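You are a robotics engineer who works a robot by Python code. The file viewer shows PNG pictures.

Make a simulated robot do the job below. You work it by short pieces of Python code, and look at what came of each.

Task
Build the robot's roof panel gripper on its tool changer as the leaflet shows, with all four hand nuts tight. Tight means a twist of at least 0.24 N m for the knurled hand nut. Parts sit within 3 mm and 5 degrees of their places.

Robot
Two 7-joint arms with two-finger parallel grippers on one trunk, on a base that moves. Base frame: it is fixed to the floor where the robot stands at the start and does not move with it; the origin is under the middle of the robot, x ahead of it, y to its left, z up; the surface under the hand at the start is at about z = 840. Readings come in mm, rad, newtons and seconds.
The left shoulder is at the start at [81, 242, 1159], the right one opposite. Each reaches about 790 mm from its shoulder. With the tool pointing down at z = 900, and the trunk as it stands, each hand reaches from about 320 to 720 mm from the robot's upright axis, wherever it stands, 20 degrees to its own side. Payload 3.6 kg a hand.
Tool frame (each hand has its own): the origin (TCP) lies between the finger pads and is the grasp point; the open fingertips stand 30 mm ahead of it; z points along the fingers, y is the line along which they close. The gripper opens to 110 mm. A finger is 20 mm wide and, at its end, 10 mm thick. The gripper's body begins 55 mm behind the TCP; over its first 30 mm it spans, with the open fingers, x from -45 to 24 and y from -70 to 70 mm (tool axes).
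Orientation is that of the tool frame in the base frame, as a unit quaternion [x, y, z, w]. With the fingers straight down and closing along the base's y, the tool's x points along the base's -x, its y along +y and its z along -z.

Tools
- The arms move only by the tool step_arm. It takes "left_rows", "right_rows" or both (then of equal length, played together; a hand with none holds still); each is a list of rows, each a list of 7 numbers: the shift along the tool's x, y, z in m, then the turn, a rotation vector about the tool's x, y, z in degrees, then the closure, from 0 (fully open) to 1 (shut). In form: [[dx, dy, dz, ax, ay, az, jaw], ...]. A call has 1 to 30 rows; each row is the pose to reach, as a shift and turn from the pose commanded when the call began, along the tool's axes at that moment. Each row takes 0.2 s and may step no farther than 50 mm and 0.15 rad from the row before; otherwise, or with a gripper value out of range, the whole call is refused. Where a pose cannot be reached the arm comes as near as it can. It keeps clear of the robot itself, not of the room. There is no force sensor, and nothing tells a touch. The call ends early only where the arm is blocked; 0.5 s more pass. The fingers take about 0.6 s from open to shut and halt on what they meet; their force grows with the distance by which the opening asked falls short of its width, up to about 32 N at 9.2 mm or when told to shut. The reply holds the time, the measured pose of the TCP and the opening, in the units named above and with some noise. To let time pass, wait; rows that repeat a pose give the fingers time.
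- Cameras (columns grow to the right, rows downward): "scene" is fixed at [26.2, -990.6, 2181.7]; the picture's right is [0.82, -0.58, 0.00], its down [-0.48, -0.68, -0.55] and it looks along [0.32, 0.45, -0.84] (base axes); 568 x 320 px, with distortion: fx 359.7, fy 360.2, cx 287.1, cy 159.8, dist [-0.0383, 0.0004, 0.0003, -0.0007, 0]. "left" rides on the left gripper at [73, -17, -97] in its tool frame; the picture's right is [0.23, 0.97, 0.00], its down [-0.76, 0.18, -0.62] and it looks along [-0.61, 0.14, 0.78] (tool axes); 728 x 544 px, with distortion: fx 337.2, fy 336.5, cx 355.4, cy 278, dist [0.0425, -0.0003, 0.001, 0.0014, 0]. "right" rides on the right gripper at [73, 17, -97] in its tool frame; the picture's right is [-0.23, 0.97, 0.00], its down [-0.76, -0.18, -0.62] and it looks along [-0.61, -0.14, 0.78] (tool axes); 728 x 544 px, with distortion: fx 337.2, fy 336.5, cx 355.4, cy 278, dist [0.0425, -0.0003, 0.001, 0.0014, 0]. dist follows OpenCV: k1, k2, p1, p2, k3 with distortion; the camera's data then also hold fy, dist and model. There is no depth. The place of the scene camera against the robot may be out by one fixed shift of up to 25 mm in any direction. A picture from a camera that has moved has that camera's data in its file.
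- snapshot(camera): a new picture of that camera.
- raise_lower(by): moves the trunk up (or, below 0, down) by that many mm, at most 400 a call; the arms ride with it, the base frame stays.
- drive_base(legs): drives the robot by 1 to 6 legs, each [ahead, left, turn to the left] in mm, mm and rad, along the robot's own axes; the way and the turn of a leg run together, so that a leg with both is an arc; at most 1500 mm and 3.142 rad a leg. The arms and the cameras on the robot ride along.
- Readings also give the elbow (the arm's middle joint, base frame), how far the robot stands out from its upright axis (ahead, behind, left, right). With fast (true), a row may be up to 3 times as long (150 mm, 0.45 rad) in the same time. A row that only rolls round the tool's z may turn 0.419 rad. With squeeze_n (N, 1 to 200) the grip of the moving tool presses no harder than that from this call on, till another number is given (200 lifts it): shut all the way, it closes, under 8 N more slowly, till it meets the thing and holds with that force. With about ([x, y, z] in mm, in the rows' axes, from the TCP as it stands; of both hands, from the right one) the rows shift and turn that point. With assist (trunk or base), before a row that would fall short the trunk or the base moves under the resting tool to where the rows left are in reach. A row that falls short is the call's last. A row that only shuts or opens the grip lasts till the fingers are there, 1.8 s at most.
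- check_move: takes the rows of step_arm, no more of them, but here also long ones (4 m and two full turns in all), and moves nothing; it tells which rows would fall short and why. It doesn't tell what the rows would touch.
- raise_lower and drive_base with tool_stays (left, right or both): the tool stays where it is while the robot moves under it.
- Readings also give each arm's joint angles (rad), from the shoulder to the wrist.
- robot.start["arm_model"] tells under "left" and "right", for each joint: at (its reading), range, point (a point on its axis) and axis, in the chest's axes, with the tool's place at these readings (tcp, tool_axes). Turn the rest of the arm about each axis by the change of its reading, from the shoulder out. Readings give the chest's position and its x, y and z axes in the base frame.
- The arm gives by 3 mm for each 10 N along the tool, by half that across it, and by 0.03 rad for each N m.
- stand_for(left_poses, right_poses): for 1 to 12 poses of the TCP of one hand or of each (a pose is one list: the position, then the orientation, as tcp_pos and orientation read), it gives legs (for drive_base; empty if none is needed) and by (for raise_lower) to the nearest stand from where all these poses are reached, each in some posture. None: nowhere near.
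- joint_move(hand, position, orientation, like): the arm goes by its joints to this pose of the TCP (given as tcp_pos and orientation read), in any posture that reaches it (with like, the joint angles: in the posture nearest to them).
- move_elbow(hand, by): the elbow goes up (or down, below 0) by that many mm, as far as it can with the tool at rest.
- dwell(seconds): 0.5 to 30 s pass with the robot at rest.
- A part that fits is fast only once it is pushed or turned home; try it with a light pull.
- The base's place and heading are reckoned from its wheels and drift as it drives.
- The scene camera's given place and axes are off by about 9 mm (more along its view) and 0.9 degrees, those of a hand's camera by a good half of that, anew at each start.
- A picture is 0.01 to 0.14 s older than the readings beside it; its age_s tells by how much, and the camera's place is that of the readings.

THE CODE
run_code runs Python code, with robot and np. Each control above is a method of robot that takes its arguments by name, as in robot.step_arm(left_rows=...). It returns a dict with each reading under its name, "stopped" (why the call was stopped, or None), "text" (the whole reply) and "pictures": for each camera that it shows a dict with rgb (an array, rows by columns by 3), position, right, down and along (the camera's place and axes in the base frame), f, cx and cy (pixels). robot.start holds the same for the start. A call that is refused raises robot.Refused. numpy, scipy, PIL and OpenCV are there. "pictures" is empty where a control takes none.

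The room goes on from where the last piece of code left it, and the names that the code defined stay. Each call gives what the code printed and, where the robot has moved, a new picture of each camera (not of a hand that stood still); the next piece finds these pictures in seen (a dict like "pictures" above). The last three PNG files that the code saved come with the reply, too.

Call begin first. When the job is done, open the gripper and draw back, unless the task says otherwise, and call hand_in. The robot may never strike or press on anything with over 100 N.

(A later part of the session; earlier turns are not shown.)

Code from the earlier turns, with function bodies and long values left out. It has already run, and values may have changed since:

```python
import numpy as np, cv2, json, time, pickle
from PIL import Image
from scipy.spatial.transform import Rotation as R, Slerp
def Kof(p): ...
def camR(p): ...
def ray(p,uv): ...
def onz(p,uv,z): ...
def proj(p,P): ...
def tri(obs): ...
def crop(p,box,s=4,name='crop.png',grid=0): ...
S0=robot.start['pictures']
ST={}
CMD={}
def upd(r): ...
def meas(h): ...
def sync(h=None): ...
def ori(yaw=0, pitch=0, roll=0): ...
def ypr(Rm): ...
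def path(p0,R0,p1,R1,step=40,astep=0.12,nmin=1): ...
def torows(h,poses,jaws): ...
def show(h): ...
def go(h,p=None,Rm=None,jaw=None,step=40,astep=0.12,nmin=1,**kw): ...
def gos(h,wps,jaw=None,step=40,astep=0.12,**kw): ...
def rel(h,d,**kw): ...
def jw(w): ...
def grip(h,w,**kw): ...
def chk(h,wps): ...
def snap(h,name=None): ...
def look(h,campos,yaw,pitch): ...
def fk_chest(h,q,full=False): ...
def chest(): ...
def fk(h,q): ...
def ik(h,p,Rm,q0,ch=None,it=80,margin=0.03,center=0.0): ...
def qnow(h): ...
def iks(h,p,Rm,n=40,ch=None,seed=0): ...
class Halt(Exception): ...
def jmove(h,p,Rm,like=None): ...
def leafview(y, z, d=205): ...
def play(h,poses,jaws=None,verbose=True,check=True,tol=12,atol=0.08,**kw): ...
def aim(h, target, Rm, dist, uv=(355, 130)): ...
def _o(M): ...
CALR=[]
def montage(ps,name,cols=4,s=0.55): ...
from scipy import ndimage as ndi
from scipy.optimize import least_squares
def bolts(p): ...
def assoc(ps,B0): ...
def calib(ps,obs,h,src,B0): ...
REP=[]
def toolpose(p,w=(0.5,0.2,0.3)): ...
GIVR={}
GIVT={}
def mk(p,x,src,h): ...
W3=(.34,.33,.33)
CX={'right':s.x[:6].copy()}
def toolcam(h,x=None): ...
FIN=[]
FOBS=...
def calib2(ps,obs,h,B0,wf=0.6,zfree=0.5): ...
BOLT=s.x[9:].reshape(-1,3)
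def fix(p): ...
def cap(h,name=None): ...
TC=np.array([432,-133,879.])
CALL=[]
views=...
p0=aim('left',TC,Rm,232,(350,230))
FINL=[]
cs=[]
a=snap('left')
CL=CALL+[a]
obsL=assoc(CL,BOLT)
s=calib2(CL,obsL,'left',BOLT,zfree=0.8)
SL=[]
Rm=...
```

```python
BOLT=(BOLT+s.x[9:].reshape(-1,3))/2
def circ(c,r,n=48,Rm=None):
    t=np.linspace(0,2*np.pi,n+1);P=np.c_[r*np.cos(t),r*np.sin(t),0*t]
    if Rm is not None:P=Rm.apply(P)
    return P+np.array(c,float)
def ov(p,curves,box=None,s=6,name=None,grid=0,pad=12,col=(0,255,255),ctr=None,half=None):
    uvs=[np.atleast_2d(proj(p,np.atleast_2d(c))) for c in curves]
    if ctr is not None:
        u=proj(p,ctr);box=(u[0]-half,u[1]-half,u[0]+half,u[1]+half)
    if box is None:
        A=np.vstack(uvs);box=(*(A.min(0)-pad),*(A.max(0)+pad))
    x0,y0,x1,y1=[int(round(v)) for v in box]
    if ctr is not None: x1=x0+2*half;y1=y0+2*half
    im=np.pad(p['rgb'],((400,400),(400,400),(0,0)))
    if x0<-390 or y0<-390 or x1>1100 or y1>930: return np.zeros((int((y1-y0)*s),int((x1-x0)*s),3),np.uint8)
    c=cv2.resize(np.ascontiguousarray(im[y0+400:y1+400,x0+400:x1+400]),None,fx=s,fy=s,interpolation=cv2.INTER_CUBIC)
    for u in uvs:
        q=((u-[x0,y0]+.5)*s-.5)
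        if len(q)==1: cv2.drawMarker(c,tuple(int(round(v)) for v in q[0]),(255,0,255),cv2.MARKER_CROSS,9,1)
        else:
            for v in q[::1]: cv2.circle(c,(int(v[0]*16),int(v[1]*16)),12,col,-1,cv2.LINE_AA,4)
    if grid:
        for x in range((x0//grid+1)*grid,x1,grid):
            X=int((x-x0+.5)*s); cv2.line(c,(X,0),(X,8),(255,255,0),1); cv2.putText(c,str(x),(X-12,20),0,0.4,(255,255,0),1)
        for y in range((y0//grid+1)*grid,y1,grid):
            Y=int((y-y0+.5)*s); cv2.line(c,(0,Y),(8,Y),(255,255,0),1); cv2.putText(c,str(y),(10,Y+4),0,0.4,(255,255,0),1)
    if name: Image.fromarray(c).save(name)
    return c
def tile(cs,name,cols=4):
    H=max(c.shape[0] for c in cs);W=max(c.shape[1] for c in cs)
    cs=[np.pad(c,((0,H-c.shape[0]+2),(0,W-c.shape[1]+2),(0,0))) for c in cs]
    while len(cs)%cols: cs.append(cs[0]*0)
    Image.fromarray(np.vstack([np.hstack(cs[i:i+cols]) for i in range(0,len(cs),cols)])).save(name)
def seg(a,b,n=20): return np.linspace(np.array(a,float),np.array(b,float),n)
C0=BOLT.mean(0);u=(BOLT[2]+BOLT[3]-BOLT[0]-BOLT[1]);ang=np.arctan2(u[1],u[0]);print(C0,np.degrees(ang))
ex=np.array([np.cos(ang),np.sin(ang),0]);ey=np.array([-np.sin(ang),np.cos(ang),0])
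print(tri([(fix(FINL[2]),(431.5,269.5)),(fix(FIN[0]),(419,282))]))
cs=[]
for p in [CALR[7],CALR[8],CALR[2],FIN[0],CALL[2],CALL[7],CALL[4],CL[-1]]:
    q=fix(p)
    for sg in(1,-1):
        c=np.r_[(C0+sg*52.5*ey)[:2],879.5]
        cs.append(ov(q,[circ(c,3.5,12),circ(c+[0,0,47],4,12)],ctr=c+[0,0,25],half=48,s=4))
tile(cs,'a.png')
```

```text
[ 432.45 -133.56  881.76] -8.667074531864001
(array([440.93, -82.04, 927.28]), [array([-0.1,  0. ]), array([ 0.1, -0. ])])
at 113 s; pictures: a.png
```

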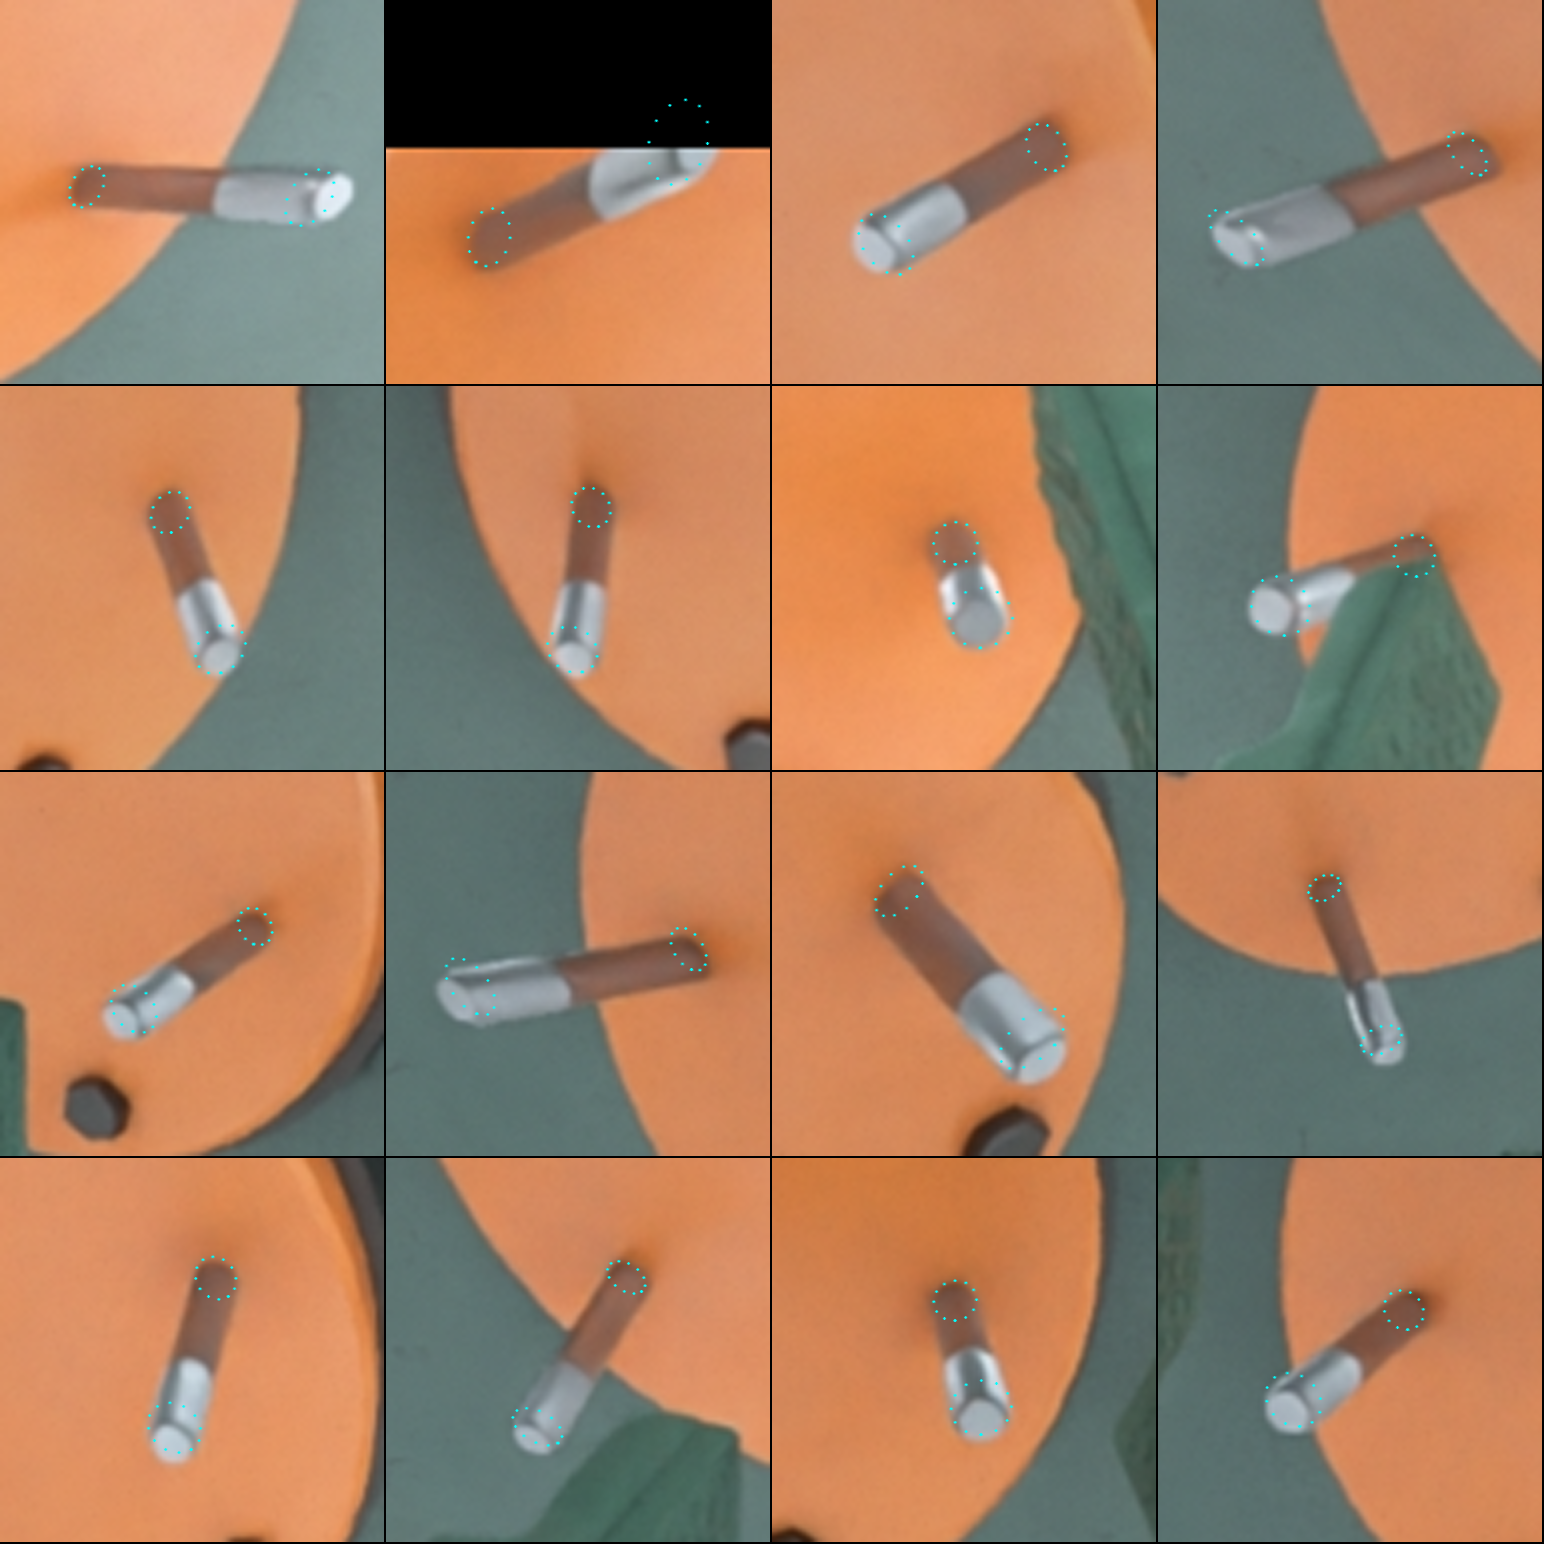

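```python
q=fix(CALR[5]);crop(q,(480,0,728,400),2,'a.png',grid=20)
print(onz(q,[(544,5),(537,300)],840))
print(onz(SL[1],[(523,2),(437,368)],840))
def pose7(p,Rm): return [float(v) for v in np.r_[p,Rm.as_quat()]]
r=robot.stand_for(right_poses=[pose7([525,-770,870],ori(-3)),pose7([525,-770,1020],ori(-3))]);print(r['text'])
r=robot.stand_for(right_poses=[pose7([525,-770,870],ori(-3)),pose7([525,-770,1020],ori(-3)),pose7([432,-133,1000],ori(81))]);print(r['text'])
r=robot.stand_for(left_poses=[pose7([935,420,870],ori(0)),pose7([935,420,950],ori(0))]);print(r['text'])
r=robot.stand_for(right_poses=[pose7([795,-695,870],ori(0)),pose7([795,-695,950],ori(0))]);print(r['text'])
```

```text
[[ 229.65 -156.9   840.  ]
 [ 239.73   59.19  840.  ]]
[[276.18 562.15 840.  ]
 [600.82 543.45 840.  ]]
legs: [[75.0, -225.0, 0.0]]
by: 0.0
legs: [[75.0, -225.0, 0.0]]
by: 0.0
legs: None
by: None
legs: [[75.0, -525.0, 0.0], [0.0, 0.0, 1.047]]
by: 0.0
at 113 s; pictures: scene, a.png
```

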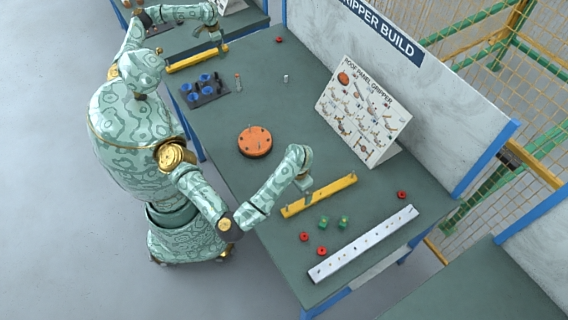

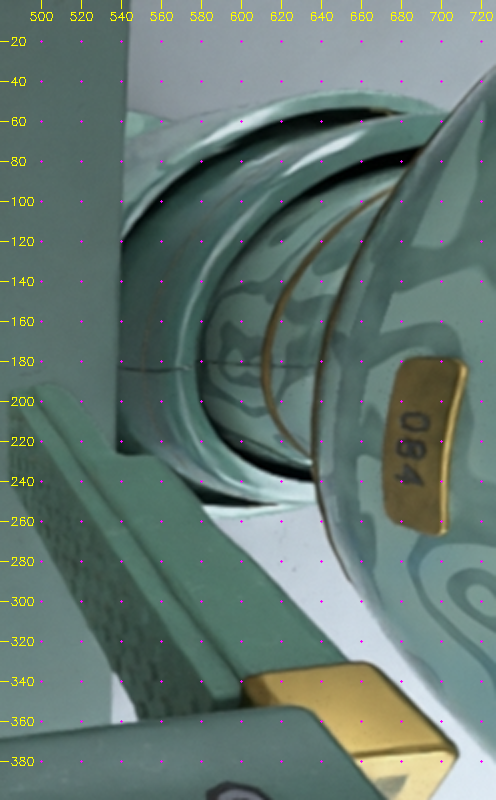

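```python
print('nutD',onz(mk(dict(S0['left'],cam='left',cmd=(np.array(robot.start['left_tcp_pos']),R.from_quat(robot.start['left_orientation'])),tcp=(np.array(robot.start['left_tcp_pos']),R.from_quat(robot.start['left_orientation']))),CX['left'],W3,'left'),(459,367),850))
go('left',[400,300,1080],ori(0))
go('right',[400,-400,1080],ori(0))
def basepose():
    x,y,th=ST['robot x, y, heading'];return np.array([x,y,0.]),R.from_euler('z',th)
def drive(legs,**kw):
    b0,R0=basepose()
    r=upd(robot.drive_base(legs=legs,**kw)); b1,R1=basepose()
    print([l for l in r['text'].split('\n') if not l.startswith(('left_','right_','chest'))],r['stopped'])
    for h in('left','right'):
        if kw.get('tool_stays') in(h,'both'): continue
        CMD[h]=(b1+(R1*R0.inv()).apply(CMD[h][0]-b0),R1*R0.inv()*CMD[h][1]); show(h)
    return r
drive([[-10,-330,0]]);
```

```text
nutD [922.66 388.17 850.  ]
left pos [ 400.2  299.6 1077.1] ypr [-0.12  0.34  0.34] w 109.9 err [ 0.2 -0.4 -2.9] [ 0.34 -0.34 -0.11] t 114.4
right pos [ 399.  -400.5 1078.5] ypr [-0.11 -0.11 -0.11] w 110.1 err [-1.  -0.5 -1.5] [-0.11  0.11 -0.11] t 115.7
['t: 118.4', 'trunk travel left (down, up): [-280.0, 483.0]', 'robot x, y, heading: [-9.3, -324.5, 0.009]', 'stands out: [455.0, 276.0, 586.0, 610.0]'] None
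left pos [ 391.7  -22.4 1078.1] ypr [0.34 0.   0.11] w 109.9 err [ 8.12 -2.14 -1.9 ] [ 0.11  0.   -0.29] t 118.4
right pos [ 392.8 -723.9 1079.8] ypr [ 0.34 -0.    0.  ] w 110.1 err [ 1.52 -3.68 -0.2 ] [ 0.    0.   -0.29] t 118.4
at 118 s; pictures: scene, right, left
```

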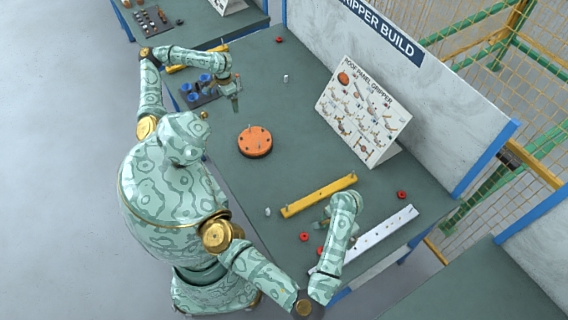

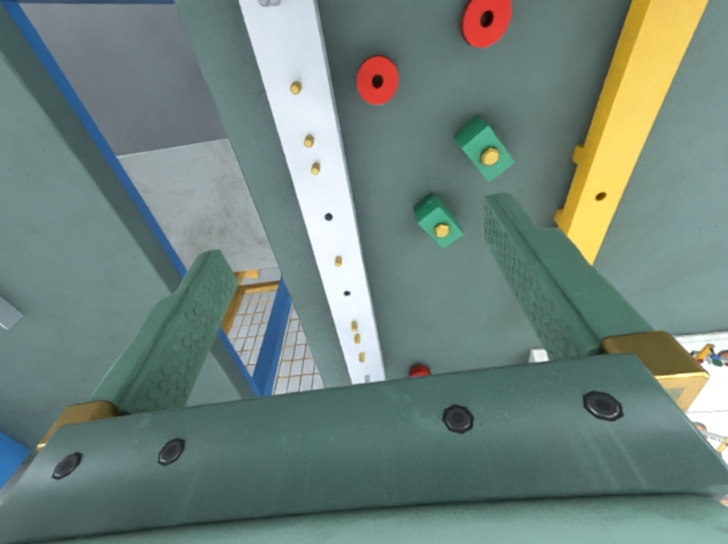

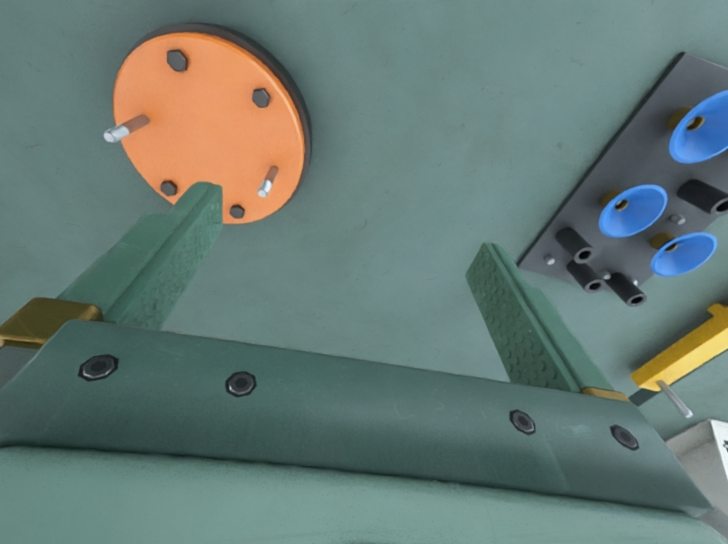

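```python
def resync(h,d=(0,0,0)):
    p,Rm=meas(h); y=ypr(Rm); R0=CMD[h][1]
    Rm=R0 if (R0.inv()*Rm).magnitude()<0.02 else Rm
    r=upd(robot.joint_move(hand=h,position=[float(v) for v in p+d],orientation=[float(v) for v in Rm.as_quat()],like=[float(v) for v in qnow(h)]))
    CMD[h]=(p+d,Rm);show(h)
resync('left');resync('right')
a=cap('left');b=bolts(a);print(onz(a,b,881.8),BOLT)
BV=[]
for p,Rm in(([520,-768,990],ori(-3)),([570,-730,980],ori(-3,0,-15)),([470,-790,980],ori(-3,15,0))):
    go('right',p,Rm);BV.append(cap('right','s%d.png'%len(BV)))
```

```text
left pos [ 392.   -22.3 1078.9] ypr [ 0.34 -0.    0.  ] w 109.9 err [0.3 0.1 0.8] [-0.    0.   -0.29] t 119.0
right pos [ 394.3 -724.  1081.5] ypr [ 0.34 -0.    0.  ] w 110.1 err [0.4 0.  0.5] [ 0.    0.   -0.29] t 119.5
[[ 376.67 -156.39  881.8 ]
 [ 385.77  -97.15  881.8 ]
 [ 479.73 -172.58  881.8 ]
 [ 488.94 -113.16  881.8 ]] [[ 385.49  -96.05  881.99]
 [ 376.43 -155.37  881.68]
 [ 488.45 -111.68  881.82]
 [ 479.45 -171.14  881.54]]
right pos [ 520.4 -767.7  990.6] ypr [-2.98 -0.36  0.45] w 110.1 err [0.4 0.3 0.6] [0.47 0.33 0.02] t 121.0
right pos [ 568.5 -729.5  981.6] ypr [ -3.14  -0.17 -14.95] w 110.1 err [-1.5  0.5  1.6] [ 0.06  0.16 -0.14] t 122.2
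right pos [ 469.8 -788.3  980.7] ypr [-3.   15.06 -0.07] w 110.1 err [-0.2  1.7  0.7] [-0.07 -0.06 -0.01] t 123.7
at 124 s; pictures: scene, right, s0.png, s1.png, s2.png
```

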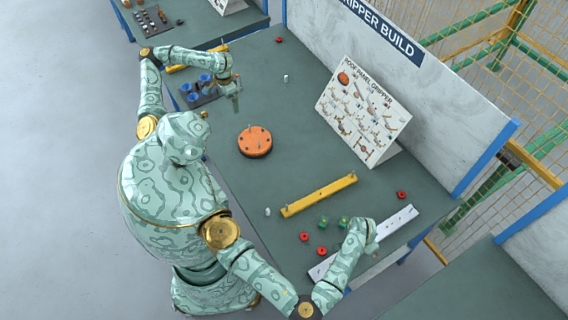

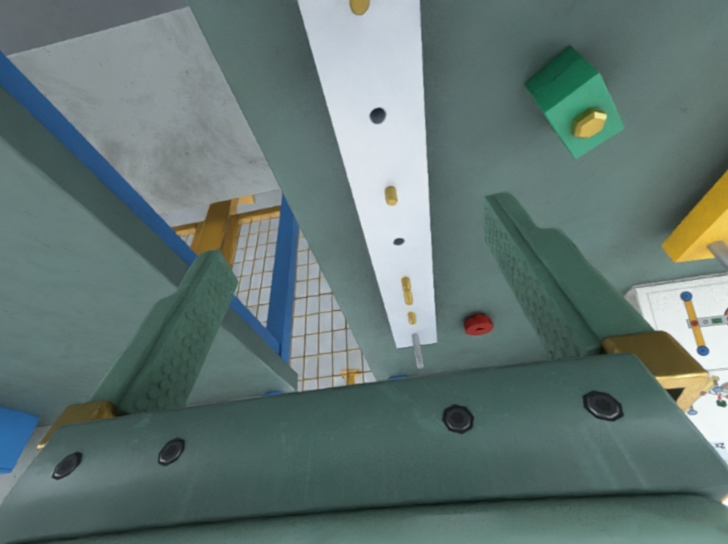

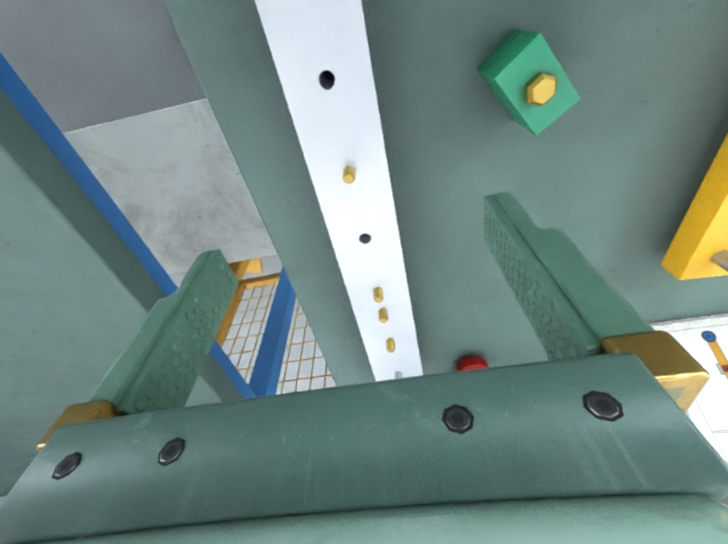

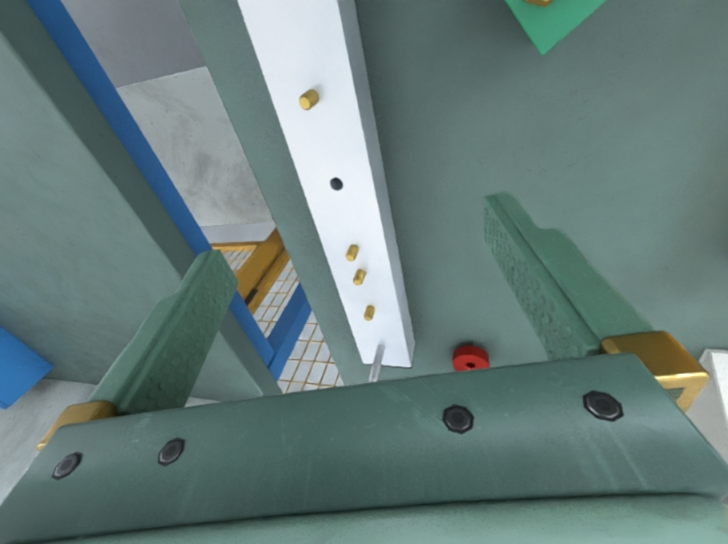

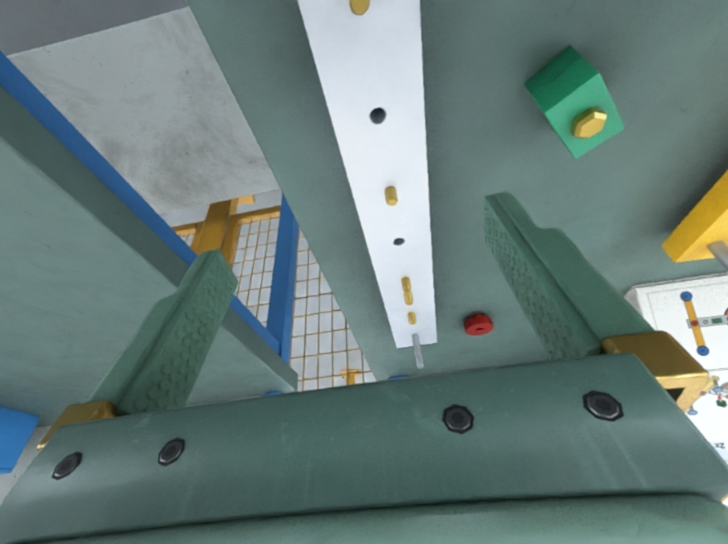

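```python
def blob(p,uv,r=10,dark=True,ch=None):
    im=p['rgb'].astype(float); g=im.mean(2) if ch is None else ch(im)
    x,y=int(round(uv[0])),int(round(uv[1])); 
    y0,x0=max(y-r,0),max(x-r,0); w=g[y0:y+r+1,x0:x+r+1]
    if not dark: w=-w
    bg=np.median(np.r_[w[0],w[-1],w[:,0],w[:,-1]]); fg=np.percentile(w,4)
    t=np.clip((bg-w)/(bg-fg),0,1); m=t>0.4; lab,n=ndi.label(m)
    yy,xx=np.mgrid[:w.shape[0],:w.shape[1]]
    k=min(range(1,n+1),key=lambda k:np.hypot(xx[lab==k].mean()+x0-uv[0],yy[lab==k].mean()+y0-uv[1])-0.02*(lab==k).sum())
    M=ndi.binary_dilation(lab==k,iterations=2); wt=np.clip((t-0.2)/0.4,0,1)*M
    return np.array([(wt*xx).sum()/wt.sum()+x0,(wt*yy).sum()/wt.sum()+y0])
h1=tri([(BV[0],blob(BV[0],(327,79),13)),(BV[2],blob(BV[2],(378,115),13))]);print(h1)
h2=tri([(BV[0],blob(BV[0],(365,238))),(BV[1],blob(BV[1],(336,183))),(BV[2],blob(BV[2],(398,241)))]);print(h2)
for z in(868,869,870,871):
    print(z,onz(BV[0],blob(BV[0],(327,79),13),z),onz(BV[0],blob(BV[0],(365,238)),z),onz(BV[1],blob(BV[1],(336,183)),z))
def frame(c,ang): 
    Rz=R.from_euler('z',ang,degrees=True); return lambda P: Rz.apply(np.array(P,float))+np.array(c,float)
def beammodel(F,W=50,H=30,L=500):
    cs=[seg(F([-L/2,s*W/2,z]),F([L/2,s*W/2,z]),120) for s in(1,-1) for z in(0,-H)]
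    cs+=[F(circ([s*52.5,0,0],4.5,16)) for s in(1,-1)]
    cs+=[F([x,0,0]) for x in(0,-104,104,-130,130,-169,169,-221,221)]
    cs+=[seg(F([s*L/2,-W/2,0]),F([s*L/2,W/2,0]),12) for s in(1,-1)]
    return cs
bc=(h1[0]+h2[0])/2;d=h2[0]-h1[0];ba=np.degrees(np.arctan2(d[1],d[0]));print(bc,ba,np.linalg.norm(d))
tile([ov(v,beammodel(frame(bc,ba)),box=(230,0,460,400),s=2.3) for v in BV],'a.png',3)
```

```text
(array([ 470.78, -766.84,  868.87]), [array([-0.2,  0.2]), array([ 0.2, -0.1])])
(array([ 574.42, -772.57,  869.59]), [array([-0.1,  0.1]), array([-0.1,  0.1]), array([ 0.1, -0.2])])
868 [ 470.86 -766.79  868.  ] [ 575.36 -772.73  868.  ] [ 575.03 -773.2   868.  ]
869 [ 470.73 -766.68  869.  ] [ 574.74 -772.59  869.  ] [ 574.61 -772.74  869.  ]
870 [ 470.61 -766.57  870.  ] [ 574.13 -772.45  870.  ] [ 574.2  -772.27  870.  ]
871 [ 470.48 -766.46  871.  ] [ 573.52 -772.32  871.  ] [ 573.78 -771.81  871.  ]
[ 522.6  -769.71  869.23] -3.1630357456041605 103.8010985913469
at 124 s; pictures: a.png
```

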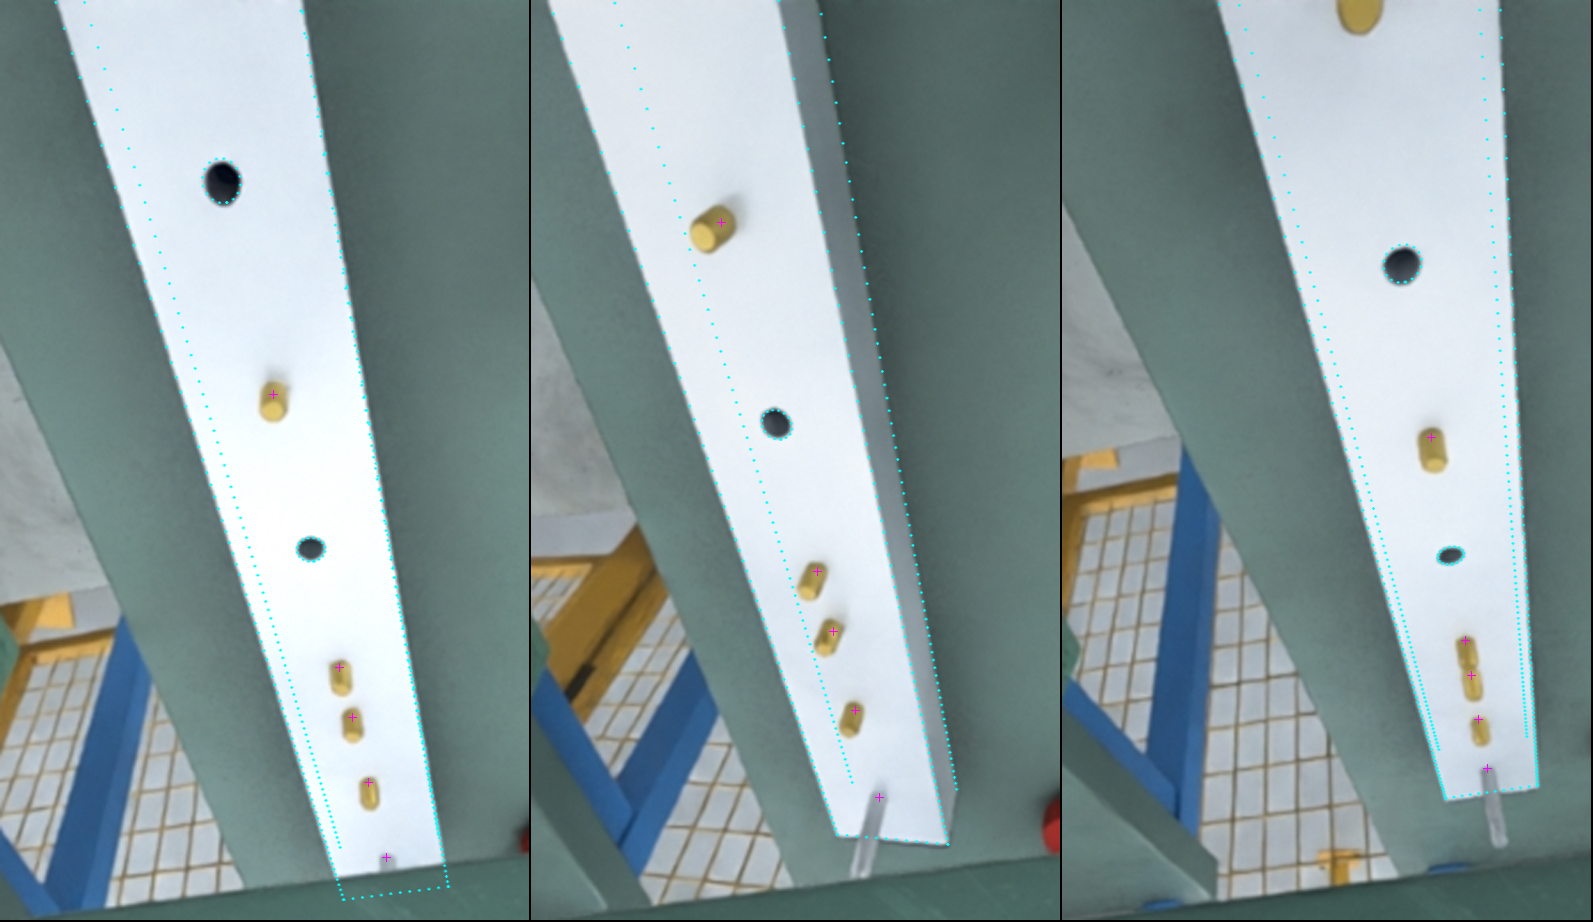

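```python
Rb=ori(ba)
go('right',[bc[0],bc[1],950],Rb,jaw=jw(80))
go('right',[bc[0],bc[1],876.5],Rb,step=25)
a=cap('right')
c1=ov(a,beammodel(frame(bc,ba)),box=(150,0,560,400),s=2)
grip('right',0)
a=cap('right')
c2=ov(a,beammodel(frame(bc,ba)),box=(150,0,560,400),s=2)
tile([c1,c2],'a.png',2)
```

```text
right pos [ 523.6 -768.6  950. ] ypr [-2.98 -0.11 -0.23] w 79.9 err [1.   1.11 0.  ] [-0.23  0.12  0.18] t 124.7
right pos [ 521.9 -769.6  877.8] ypr [-2.86  0.12 -0.23] w 79.9 err [-0.7   0.11  1.3 ] [-0.23 -0.11  0.3 ] t 125.7
Traceback (most recent call last):
  File "code32", line 6, in <module>
    c1=ov(a,beammodel(frame(bc,ba)),box=(150,0,560,400),s=2)
  File "code27", line 22, in ov
    for v in q[::1]: cv2.circle(c,(int(v[0]*16),int(v[1]*16)),12,col,-1,cv2.LINE_AA,4)
                     ~~~~~~~~~~^^^^^^^^^^^^^^^^^^^^^^^^^^^^^^^^^^^^^^^^^^^^^^^^^^^^^^^
cv2.error: OpenCV(4.12.0) :-1: error: (-5:Bad argument) in function 'circle'
> Overload resolution failed:
>  - Can't parse 'center'. Sequence item with index 1 has a wrong type
>  - Can't parse 'center'. Sequence item with index 1 has a wrong type
at 126 s; pictures: scene, right
```

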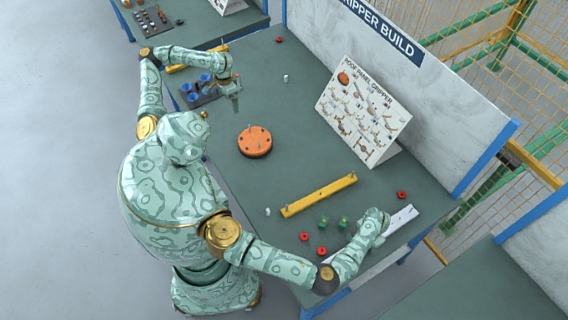

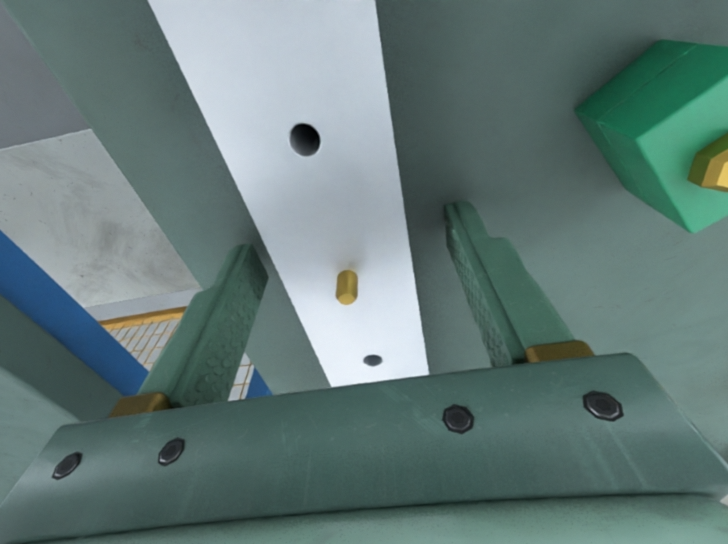

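```python
_proj=proj
def ov(p,curves,box=None,s=6,name=None,grid=0,pad=12,col=(0,255,255),ctr=None,half=None):
    uvs=[]
    for c in curves:
        c=np.atleast_2d(c); cc=(c-p['position'])@camR(p); ok=(cc[:,2]>15)&(np.hypot(cc[:,0],cc[:,1])<1.7*cc[:,2])
        if ok.any(): uvs.append((np.atleast_2d(proj(p,c[ok])),len(c)==1))
    if ctr is not None:
        u=proj(p,ctr);box=(u[0]-half,u[1]-half,u[0]+half,u[1]+half)
    if box is None:
        A=np.vstack([u for u,_ in uvs]);box=(*(A.min(0)-pad),*(A.max(0)+pad))
    x0,y0,x1,y1=[int(round(v)) for v in box]
    if ctr is not None: x1=x0+2*half;y1=y0+2*half
    im=np.pad(p['rgb'],((400,400),(400,400),(0,0)))
    if x0<-390 or y0<-390 or x1>1100 or y1>930: return np.zeros((int((y1-y0)*s),int((x1-x0)*s),3),np.uint8)
    c=cv2.resize(np.ascontiguousarray(im[y0+400:y1+400,x0+400:x1+400]),None,fx=s,fy=s,interpolation=cv2.INTER_CUBIC)
    for u,single in uvs:
        q=((u-[x0,y0]+.5)*s-.5)
        if single: cv2.drawMarker(c,tuple(int(round(v)) for v in q[0]),(255,0,255),cv2.MARKER_CROSS,9,1)
        else:
            for v in q: cv2.circle(c,(int(v[0]*16),int(v[1]*16)),12,col,-1,cv2.LINE_AA,4)
    if grid:
        for x in range((x0//grid+1)*grid,x1,grid):
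            X=int((x-x0+.5)*s); cv2.line(c,(X,0),(X,8),(255,255,0),1); cv2.putText(c,str(x),(X-12,20),0,0.4,(255,255,0),1)
        for y in range((y0//grid+1)*grid,y1,grid):
            Y=int((y-y0+.5)*s); cv2.line(c,(0,Y),(8,Y),(255,255,0),1); cv2.putText(c,str(y),(10,Y+4),0,0.4,(255,255,0),1)
    if name: Image.fromarray(c).save(name)
    return c
def beammodel(F,W=50,H=30,L=500):
    cs=[seg(F([-L/2,s*W/2,z]),F([L/2,s*W/2,z]),120) for s in(1,-1) for z in(0,)]
    cs+=[F(circ([s*52,0,0],4.5,16)) for s in(1,-1)]
    cs+=[F([x,0,0]) for x in(0,-104,104,-130,130,-169,169,-221,221)]
    cs+=[seg(F([s*L/2,-W/2,0]),F([s*L/2,W/2,0]),12) for s in(1,-1)]
    return cs
tcR=toolcam('right');tcL=toolcam('left');TCAM={'right':tcR,'left':tcL}
def intool(p): return dict(TCAM[p['cam']],rgb=p['rgb'])
def beam_in_tool(a,u1=(305,139),u2=(373,360)):
    t=intool(a);b1=blob(t,u1,22);b2=blob(t,u2,14);
    return b1,b2,[ (z,onz(t,b1,z),onz(t,b2,z)) for z in(7,8)]
print(beam_in_tool(a))
c1=ov(a,beammodel(frame(bc,ba)),box=(150,0,560,400),s=2)
grip('right',0)
a=cap('right');print(beam_in_tool(a))
rel('right',[0,0,25],step=10)
a=cap('right');print(beam_in_tool(a))
c2=ov(a,beammodel(frame(bc+[0,0,25],ba)),box=(150,0,560,400),s=2)
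tile([c1,c2],'a.png',2)
```

```text
(array([304.76, 138.89]), array([372.45, 359.79]), [(7, array([52.26,  0.26,  7.  ]), array([-50.48,  -0.34,   7.  ])), (8, array([52.  ,  0.05,  8.  ]), array([-51.78,  -0.56,   8.  ]))])
right pos [ 522.2 -769.8  878.1] ypr [-3.09  0.12 -0.11] w 49.7 err [-0.4  -0.09  1.6 ] [-0.12 -0.11  0.07] t 126.7
(array([306.62, 137.79]), array([373.55, 358.88]), [(7, array([52.43,  0.86,  7.  ]), array([-49.93,   0.29,   7.  ])), (8, array([52.17,  0.66,  8.  ]), array([-51.22,   0.09,   8.  ]))])
right pos [ 523.3 -770.1  902.5] ypr [-2.98 -0.11 -0.23] w 49.7 err [ 0.7  -0.39  1.  ] [-0.23  0.12  0.18] t 127.9
(array([306.43, 137.91]), array([373.57, 358.92]), [(7, array([52.41,  0.8 ,  7.  ]), array([-49.96,   0.3 ,   7.  ])), (8, array([52.15,  0.6 ,  8.  ]), array([-51.25,   0.09,   8.  ]))])
at 128 s; pictures: scene, right, a.png
```

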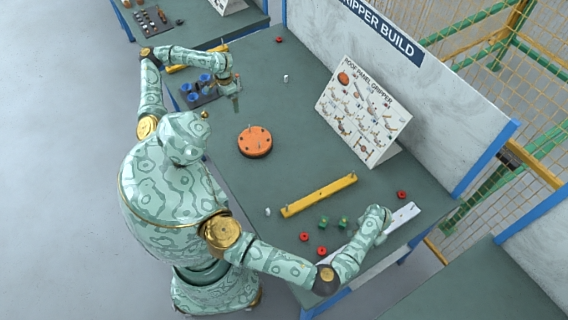

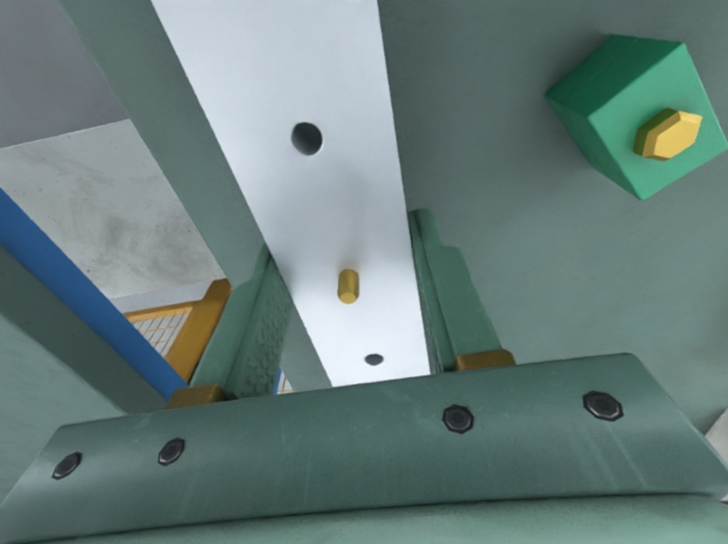

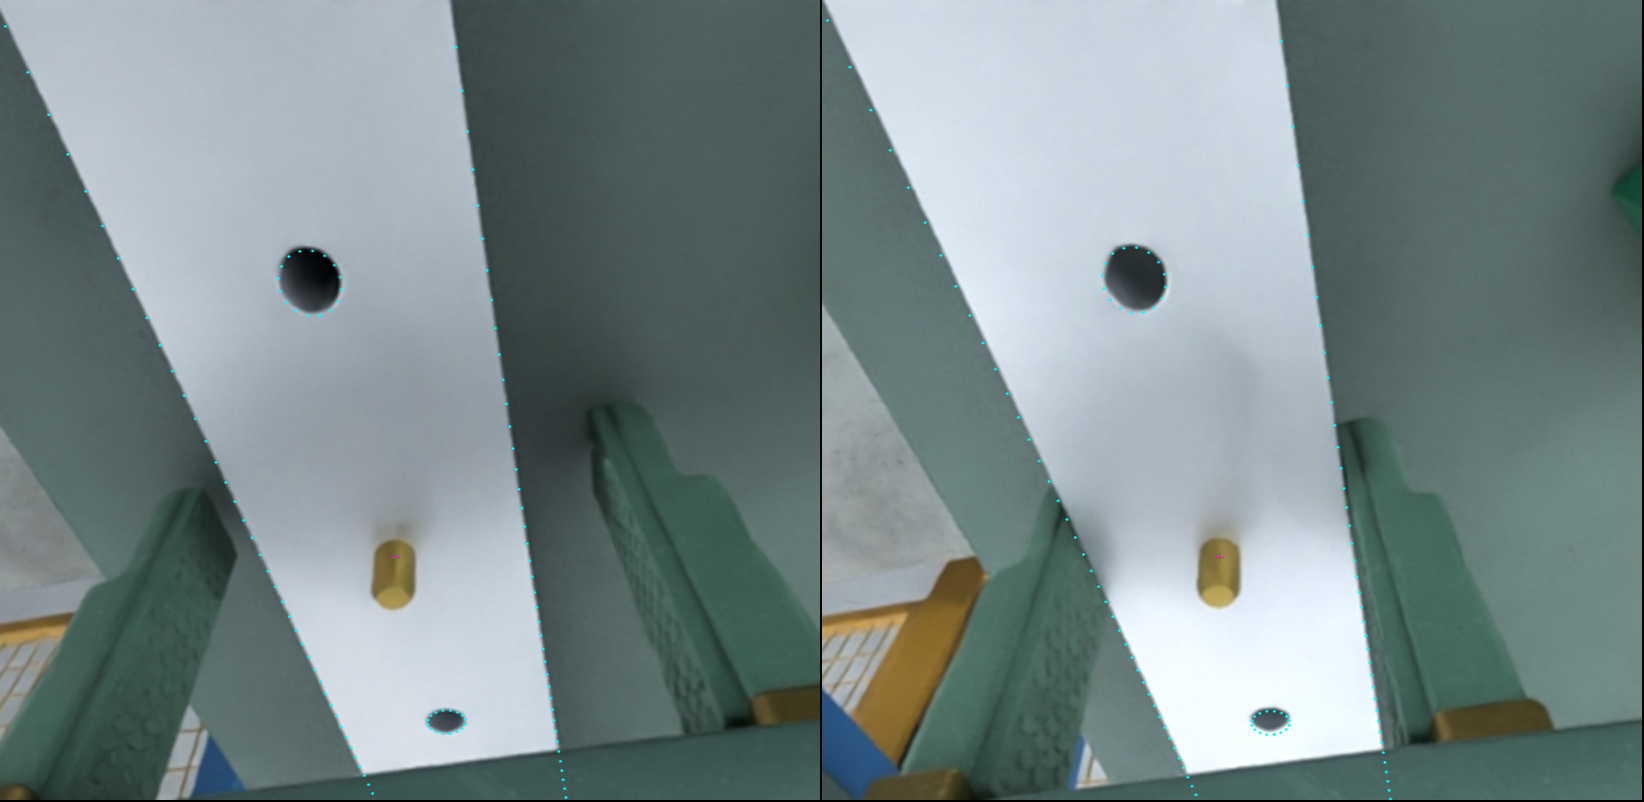

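```python
go('right',[bc[0],bc[1],1010],step=25)
go('left',[400,60,1100],ori(0))
go('right',[490,-600,1010],ori(81.3),step=25,astep=0.08)
a=cap('right');print(beam_in_tool(a))
drive([[5,150,0]]);
```

```text
right pos [ 523.5 -769.8 1010.6] ypr [-2.98  0.01 -0.34] w 49.7 err [ 0.9  -0.09  0.6 ] [-0.34  0.01  0.18] t 129.4
left pos [ 399.    60.  1099.5] ypr [-0.11  0.11 -0.11] w 109.9 err [-1.  -0.  -0.5] [-0.11 -0.11 -0.11] t 131.0
right pos [ 490.6 -599.9 1009.7] ypr [80.92 -0.01  0.16] w 49.7 err [ 0.6  0.1 -0.3] [ 0.01  0.16 -0.38] t 135.4
(array([306.04, 138.08]), array([374.05, 359.3 ]), [(7, array([52.39,  0.68,  7.  ]), array([-50.29,   0.46,   7.  ])), (8, array([52.13,  0.48,  8.  ]), array([-51.59,   0.26,   8.  ]))])
['t: 137.2', 'trunk travel left (down, up): [-279.0, 484.0]', 'robot x, y, heading: [-4.5, -172.8, 0.007]', 'stands out: [556.0, 277.0, 604.0, 545.0]'] None
left pos [ 405.   213.  1100.1] ypr [-0.46  0.   -0.11] w 109.9 err [-0.57  2.42  0.1 ] [-0.11  0.   -0.34] t 137.2
right pos [ 493.2 -446.8 1010.1] ypr [81.08 -0.01  0.16] w 49.7 err [-1.05  2.8   0.1 ] [ 0.01  0.16 -0.11] t 137.2
at 137 s; pictures: scene, right, left
```

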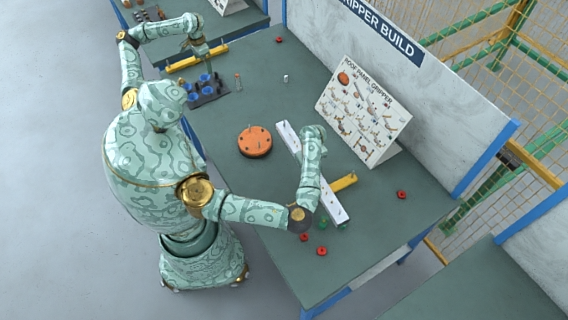

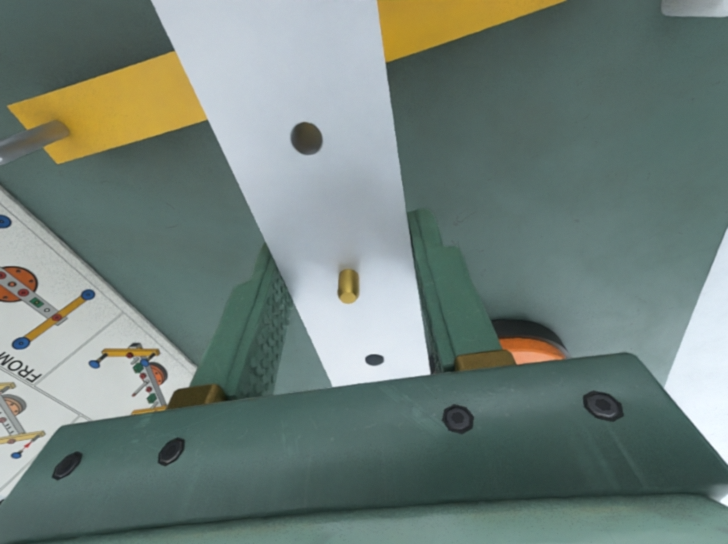

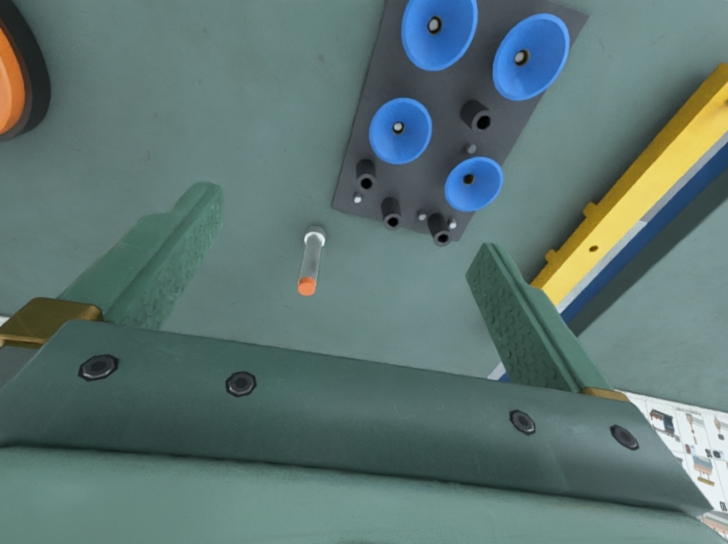

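```python
resync('left');resync('right')
go('left',[400,280,1100],ori(0))
Rb=ori(81.33)
go('right',np.r_[(C0+70*ex)[:2],1000],Rb,step=25)
def locate_tc(a,B=None,tol=14):
    B=BOLT if B is None else B
    uv=bolts(a); P=onz(a,uv,881.8) if len(uv) else []
    pr=[(int(np.argmin(np.linalg.norm(B-p,axis=1))),p) for p in P if np.linalg.norm(B-p,axis=1).min()<tol]
    for j,p in pr: print('  bolt',j,p[:2]-B[j][:2])
    return pr
a=cap('right','s0.png');locate_tc(a)
go('right',np.r_[(C0+70*ex+30*ey)[:2],985],Rb,step=25)
a=cap('right');locate_tc(a);
```

```text
left pos [ 405.3  213.4 1099.9] ypr [-0.46  0.   -0.11] w 109.9 err [ 0.3  0.4 -0.2] [-0.11  0.   -0.34] t 137.6
right pos [ 493.3 -449.  1011.4] ypr [81.08  0.07  0.09] w 49.7 err [-0.3 -1.   0.8] [ 0.09  0.07 -0.11] t 138.9
left pos [ 399.3  279.6 1099.6] ypr [ 0.11 -0.11 -0.34] w 109.9 err [-0.7 -0.4 -0.4] [-0.34  0.11  0.11] t 139.8
right pos [ 502.2 -144.6 1000.6] ypr [81.4   0.24  0.1 ] w 49.7 err [ 0.55 -0.49  0.6 ] [0.25 0.06 0.07] t 143.1
  bolt 1 [ 0.83 -0.54]
  bolt 0 [ 0.8  -0.54]
right pos [ 506.  -115.1  984.4] ypr [81.4   0.07  0.09] w 49.7 err [-0.18 -0.65 -0.6 ] [0.09 0.07 0.07] t 144.1
  bolt 0 [ 0.46 -2.04]
at 144 s; pictures: scene, right, left, s0.png
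```

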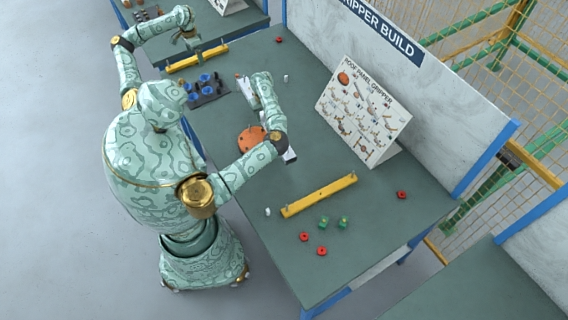

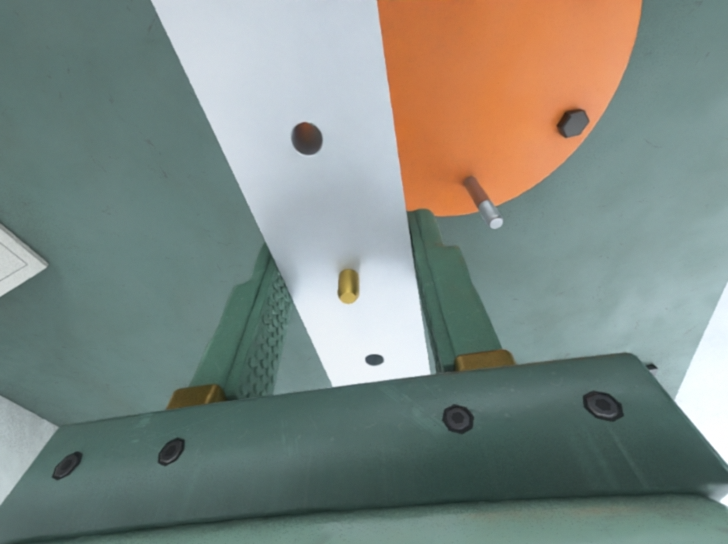

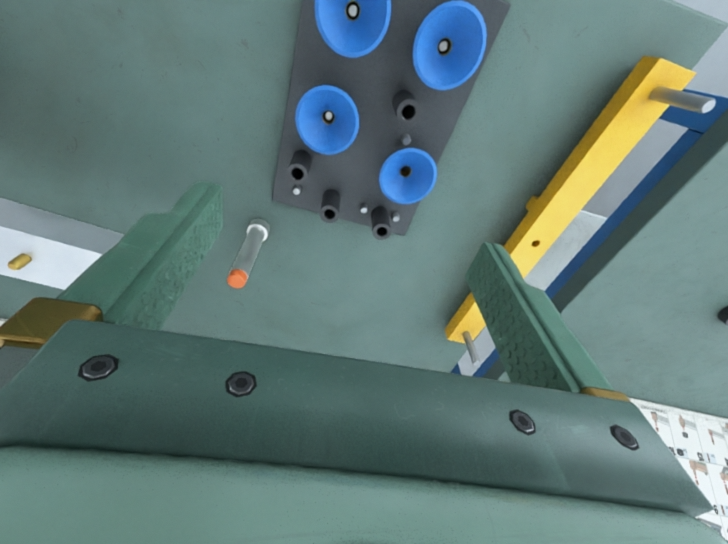

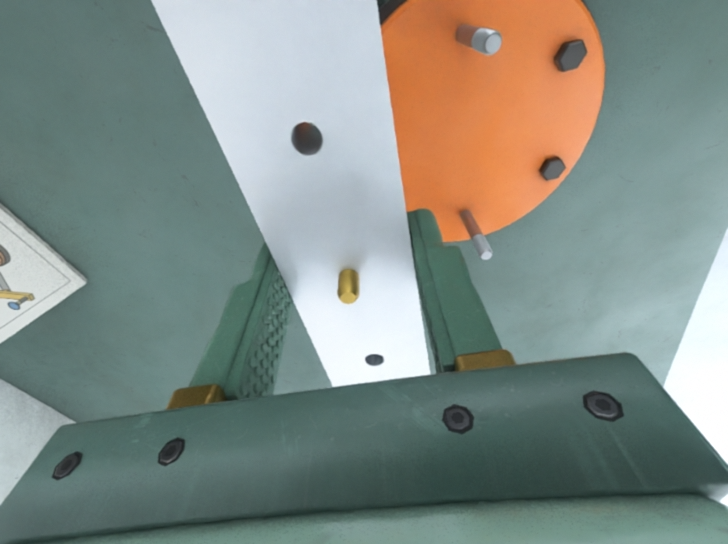

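```python
def chan(p,kind):
    im=p['rgb'].astype(np.float32);r,g,b=im[...,0],im[...,1],im[...,2]
    if kind=='orange': return r-b
    if kind=='red': return r-(g+b)/2
    if kind=='yellow': return (r+g)/2-b
    if kind=='blue': return b-r
    if kind=='green': return g-r
    if kind=='lum': return im.mean(2)
    if kind=='dark': return -im.mean(2)
def edges(p,P,Pout,kind,rng=6,thr=6,im=None):
    # P model edge points, Pout points just outside; feature is high inside
    g=chan(p,kind) if im is None else im
    u=np.atleast_2d(proj(p,P));n=np.atleast_2d(proj(p,Pout))-u
    t=np.gradient(u,axis=0);t/=np.linalg.norm(t,axis=1)[:,None]+1e-9;nn=np.c_[t[:,1],-t[:,0]];nn*=np.sign((nn*n).sum(1))[:,None]
    ss=np.arange(-rng-1,rng+1.01,0.25);U=u[:,None]+nn[:,None]*ss[None,:,None]
    prof=sum(ndi.map_coordinates(g,[U[...,1]+k*t[:,1:2],U[...,0]+k*t[:,0:1]],order=1,mode='nearest') for k in(-1,0,1))/3
    d=-ndi.gaussian_filter1d(prof,2.5,axis=1,order=1)*4;d[:,:4]=0;d[:,-4:]=0
    k=d.argmax(1);i=np.arange(len(k));k=np.clip(k,1,len(ss)-2);a,b,c=d[i,k-1],d[i,k],d[i,k+1]
    off=ss[k]+0.25*np.clip(0.5*(a-c)/(a-2*b+c-1e-9),-1,1)
    ok=(b>thr)&(np.abs(off)<rng-0.3)&(u[:,0]>rng)&(u[:,0]<727-rng)&(u[:,1]>3)&(u[:,1]<540)
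    return u+nn*off[:,None],nn,ok,b
def fitcircle(ps,c0,r0,kind,free='xyr',rng=6,thr=6,masks=None,n=90,arc=None,verbose=True,sign=1):
    x=np.array([*c0,r0],float);idx=['xyzr'.index(k) for k in free]
    for it,rg in enumerate((rng,max(rng/2,2.5),2.5)):
        E=[]
        for k,p in enumerate(ps):
            P=circ(x[:3],x[3],n);e,nn,ok,b=edges(p,P,circ(x[:3],x[3]+sign*0.5,n),kind,rg,thr)
            if masks is not None: ok&=masks(p,P,e)
            E.append((e,nn,ok))
        def res(y):
            z=x.copy();z[idx]=y;P=circ(z[:3],z[3],n)
            return np.concatenate([(((proj(p,P)-e)*nn).sum(1))[ok] for p,(e,nn,ok) in zip(ps,E)])
        s=least_squares(res,x[idx],loss='soft_l1',f_scale=0.4);x[idx]=s.x
    if verbose: print('circle',x,'n',len(s.fun),'med',np.median(np.abs(s.fun)).round(2))
    return x
fv=[fix(p) for p in [CALR[0],CALR[1],CALR[3],CALR[4],CALR[6],CALR[9],CALR[10],REP[0],CALL[0],CALL[3],CALL[5],CALL[6],CALL[8]]]
DISC=fitcircle(fv,[*C0[:2],879],74,'orange','xyzr')
go('right',np.r_[C0[:2]+[0.7,-1.0],974],Rb,step=15)
def tc_rel(a):
    msk=lambda p,P,e: (e[:,0]>412)|(e[:,0]<148+e[:,1]*0.47-8)
    x=fitcircle([a],[*C0[:2],DISC[2]],DISC[3],'orange','xyz',masks=msk,n=200,thr=15)
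    x2=fitcircle([a],[*C0[:2],DISC[2]],DISC[3],'orange','xy',masks=msk,n=200,thr=15)
    P,Rt=a['tool'];print('in tool',Rt.inv().apply(x[:3]-P),Rt.inv().apply(x2[:3]-P));pr=locate_tc(a)
    for j,p in pr: print('  centre by bolt, in tool',Rt.inv().apply(np.r_[(p-BOLT[j]+C0)[:2],879]-P))
    return x
a=cap('right');x=tc_rel(a);ov(a,[circ(x[:3],x[3],100)],box=(100,0,600,400),s=2.5,name='a.png');
```

```text
circle [ 432.48 -133.39  878.26   74.9 ] n 1092 med 0.41
right pos [ 432.8 -133.9  974.3] ypr [81.4   0.07  0.09] w 49.7 err [-0.35  0.66  0.3 ] [0.09 0.07 0.07] t 145.8
circle [ 433.08 -133.94  876.92   74.9 ] n 77 med 0.09
circle [ 433.35 -134.34  878.26   74.9 ] n 77 med 0.28
in tool [ 0.18 -0.09 97.23] [ 0.54 -0.41 95.89]
  bolt 1 [ 1.18 -1.41]
  centre by bolt, in tool [ 1.13 -0.79 95.15]
at 146 s; pictures: scene, right, a.png
```

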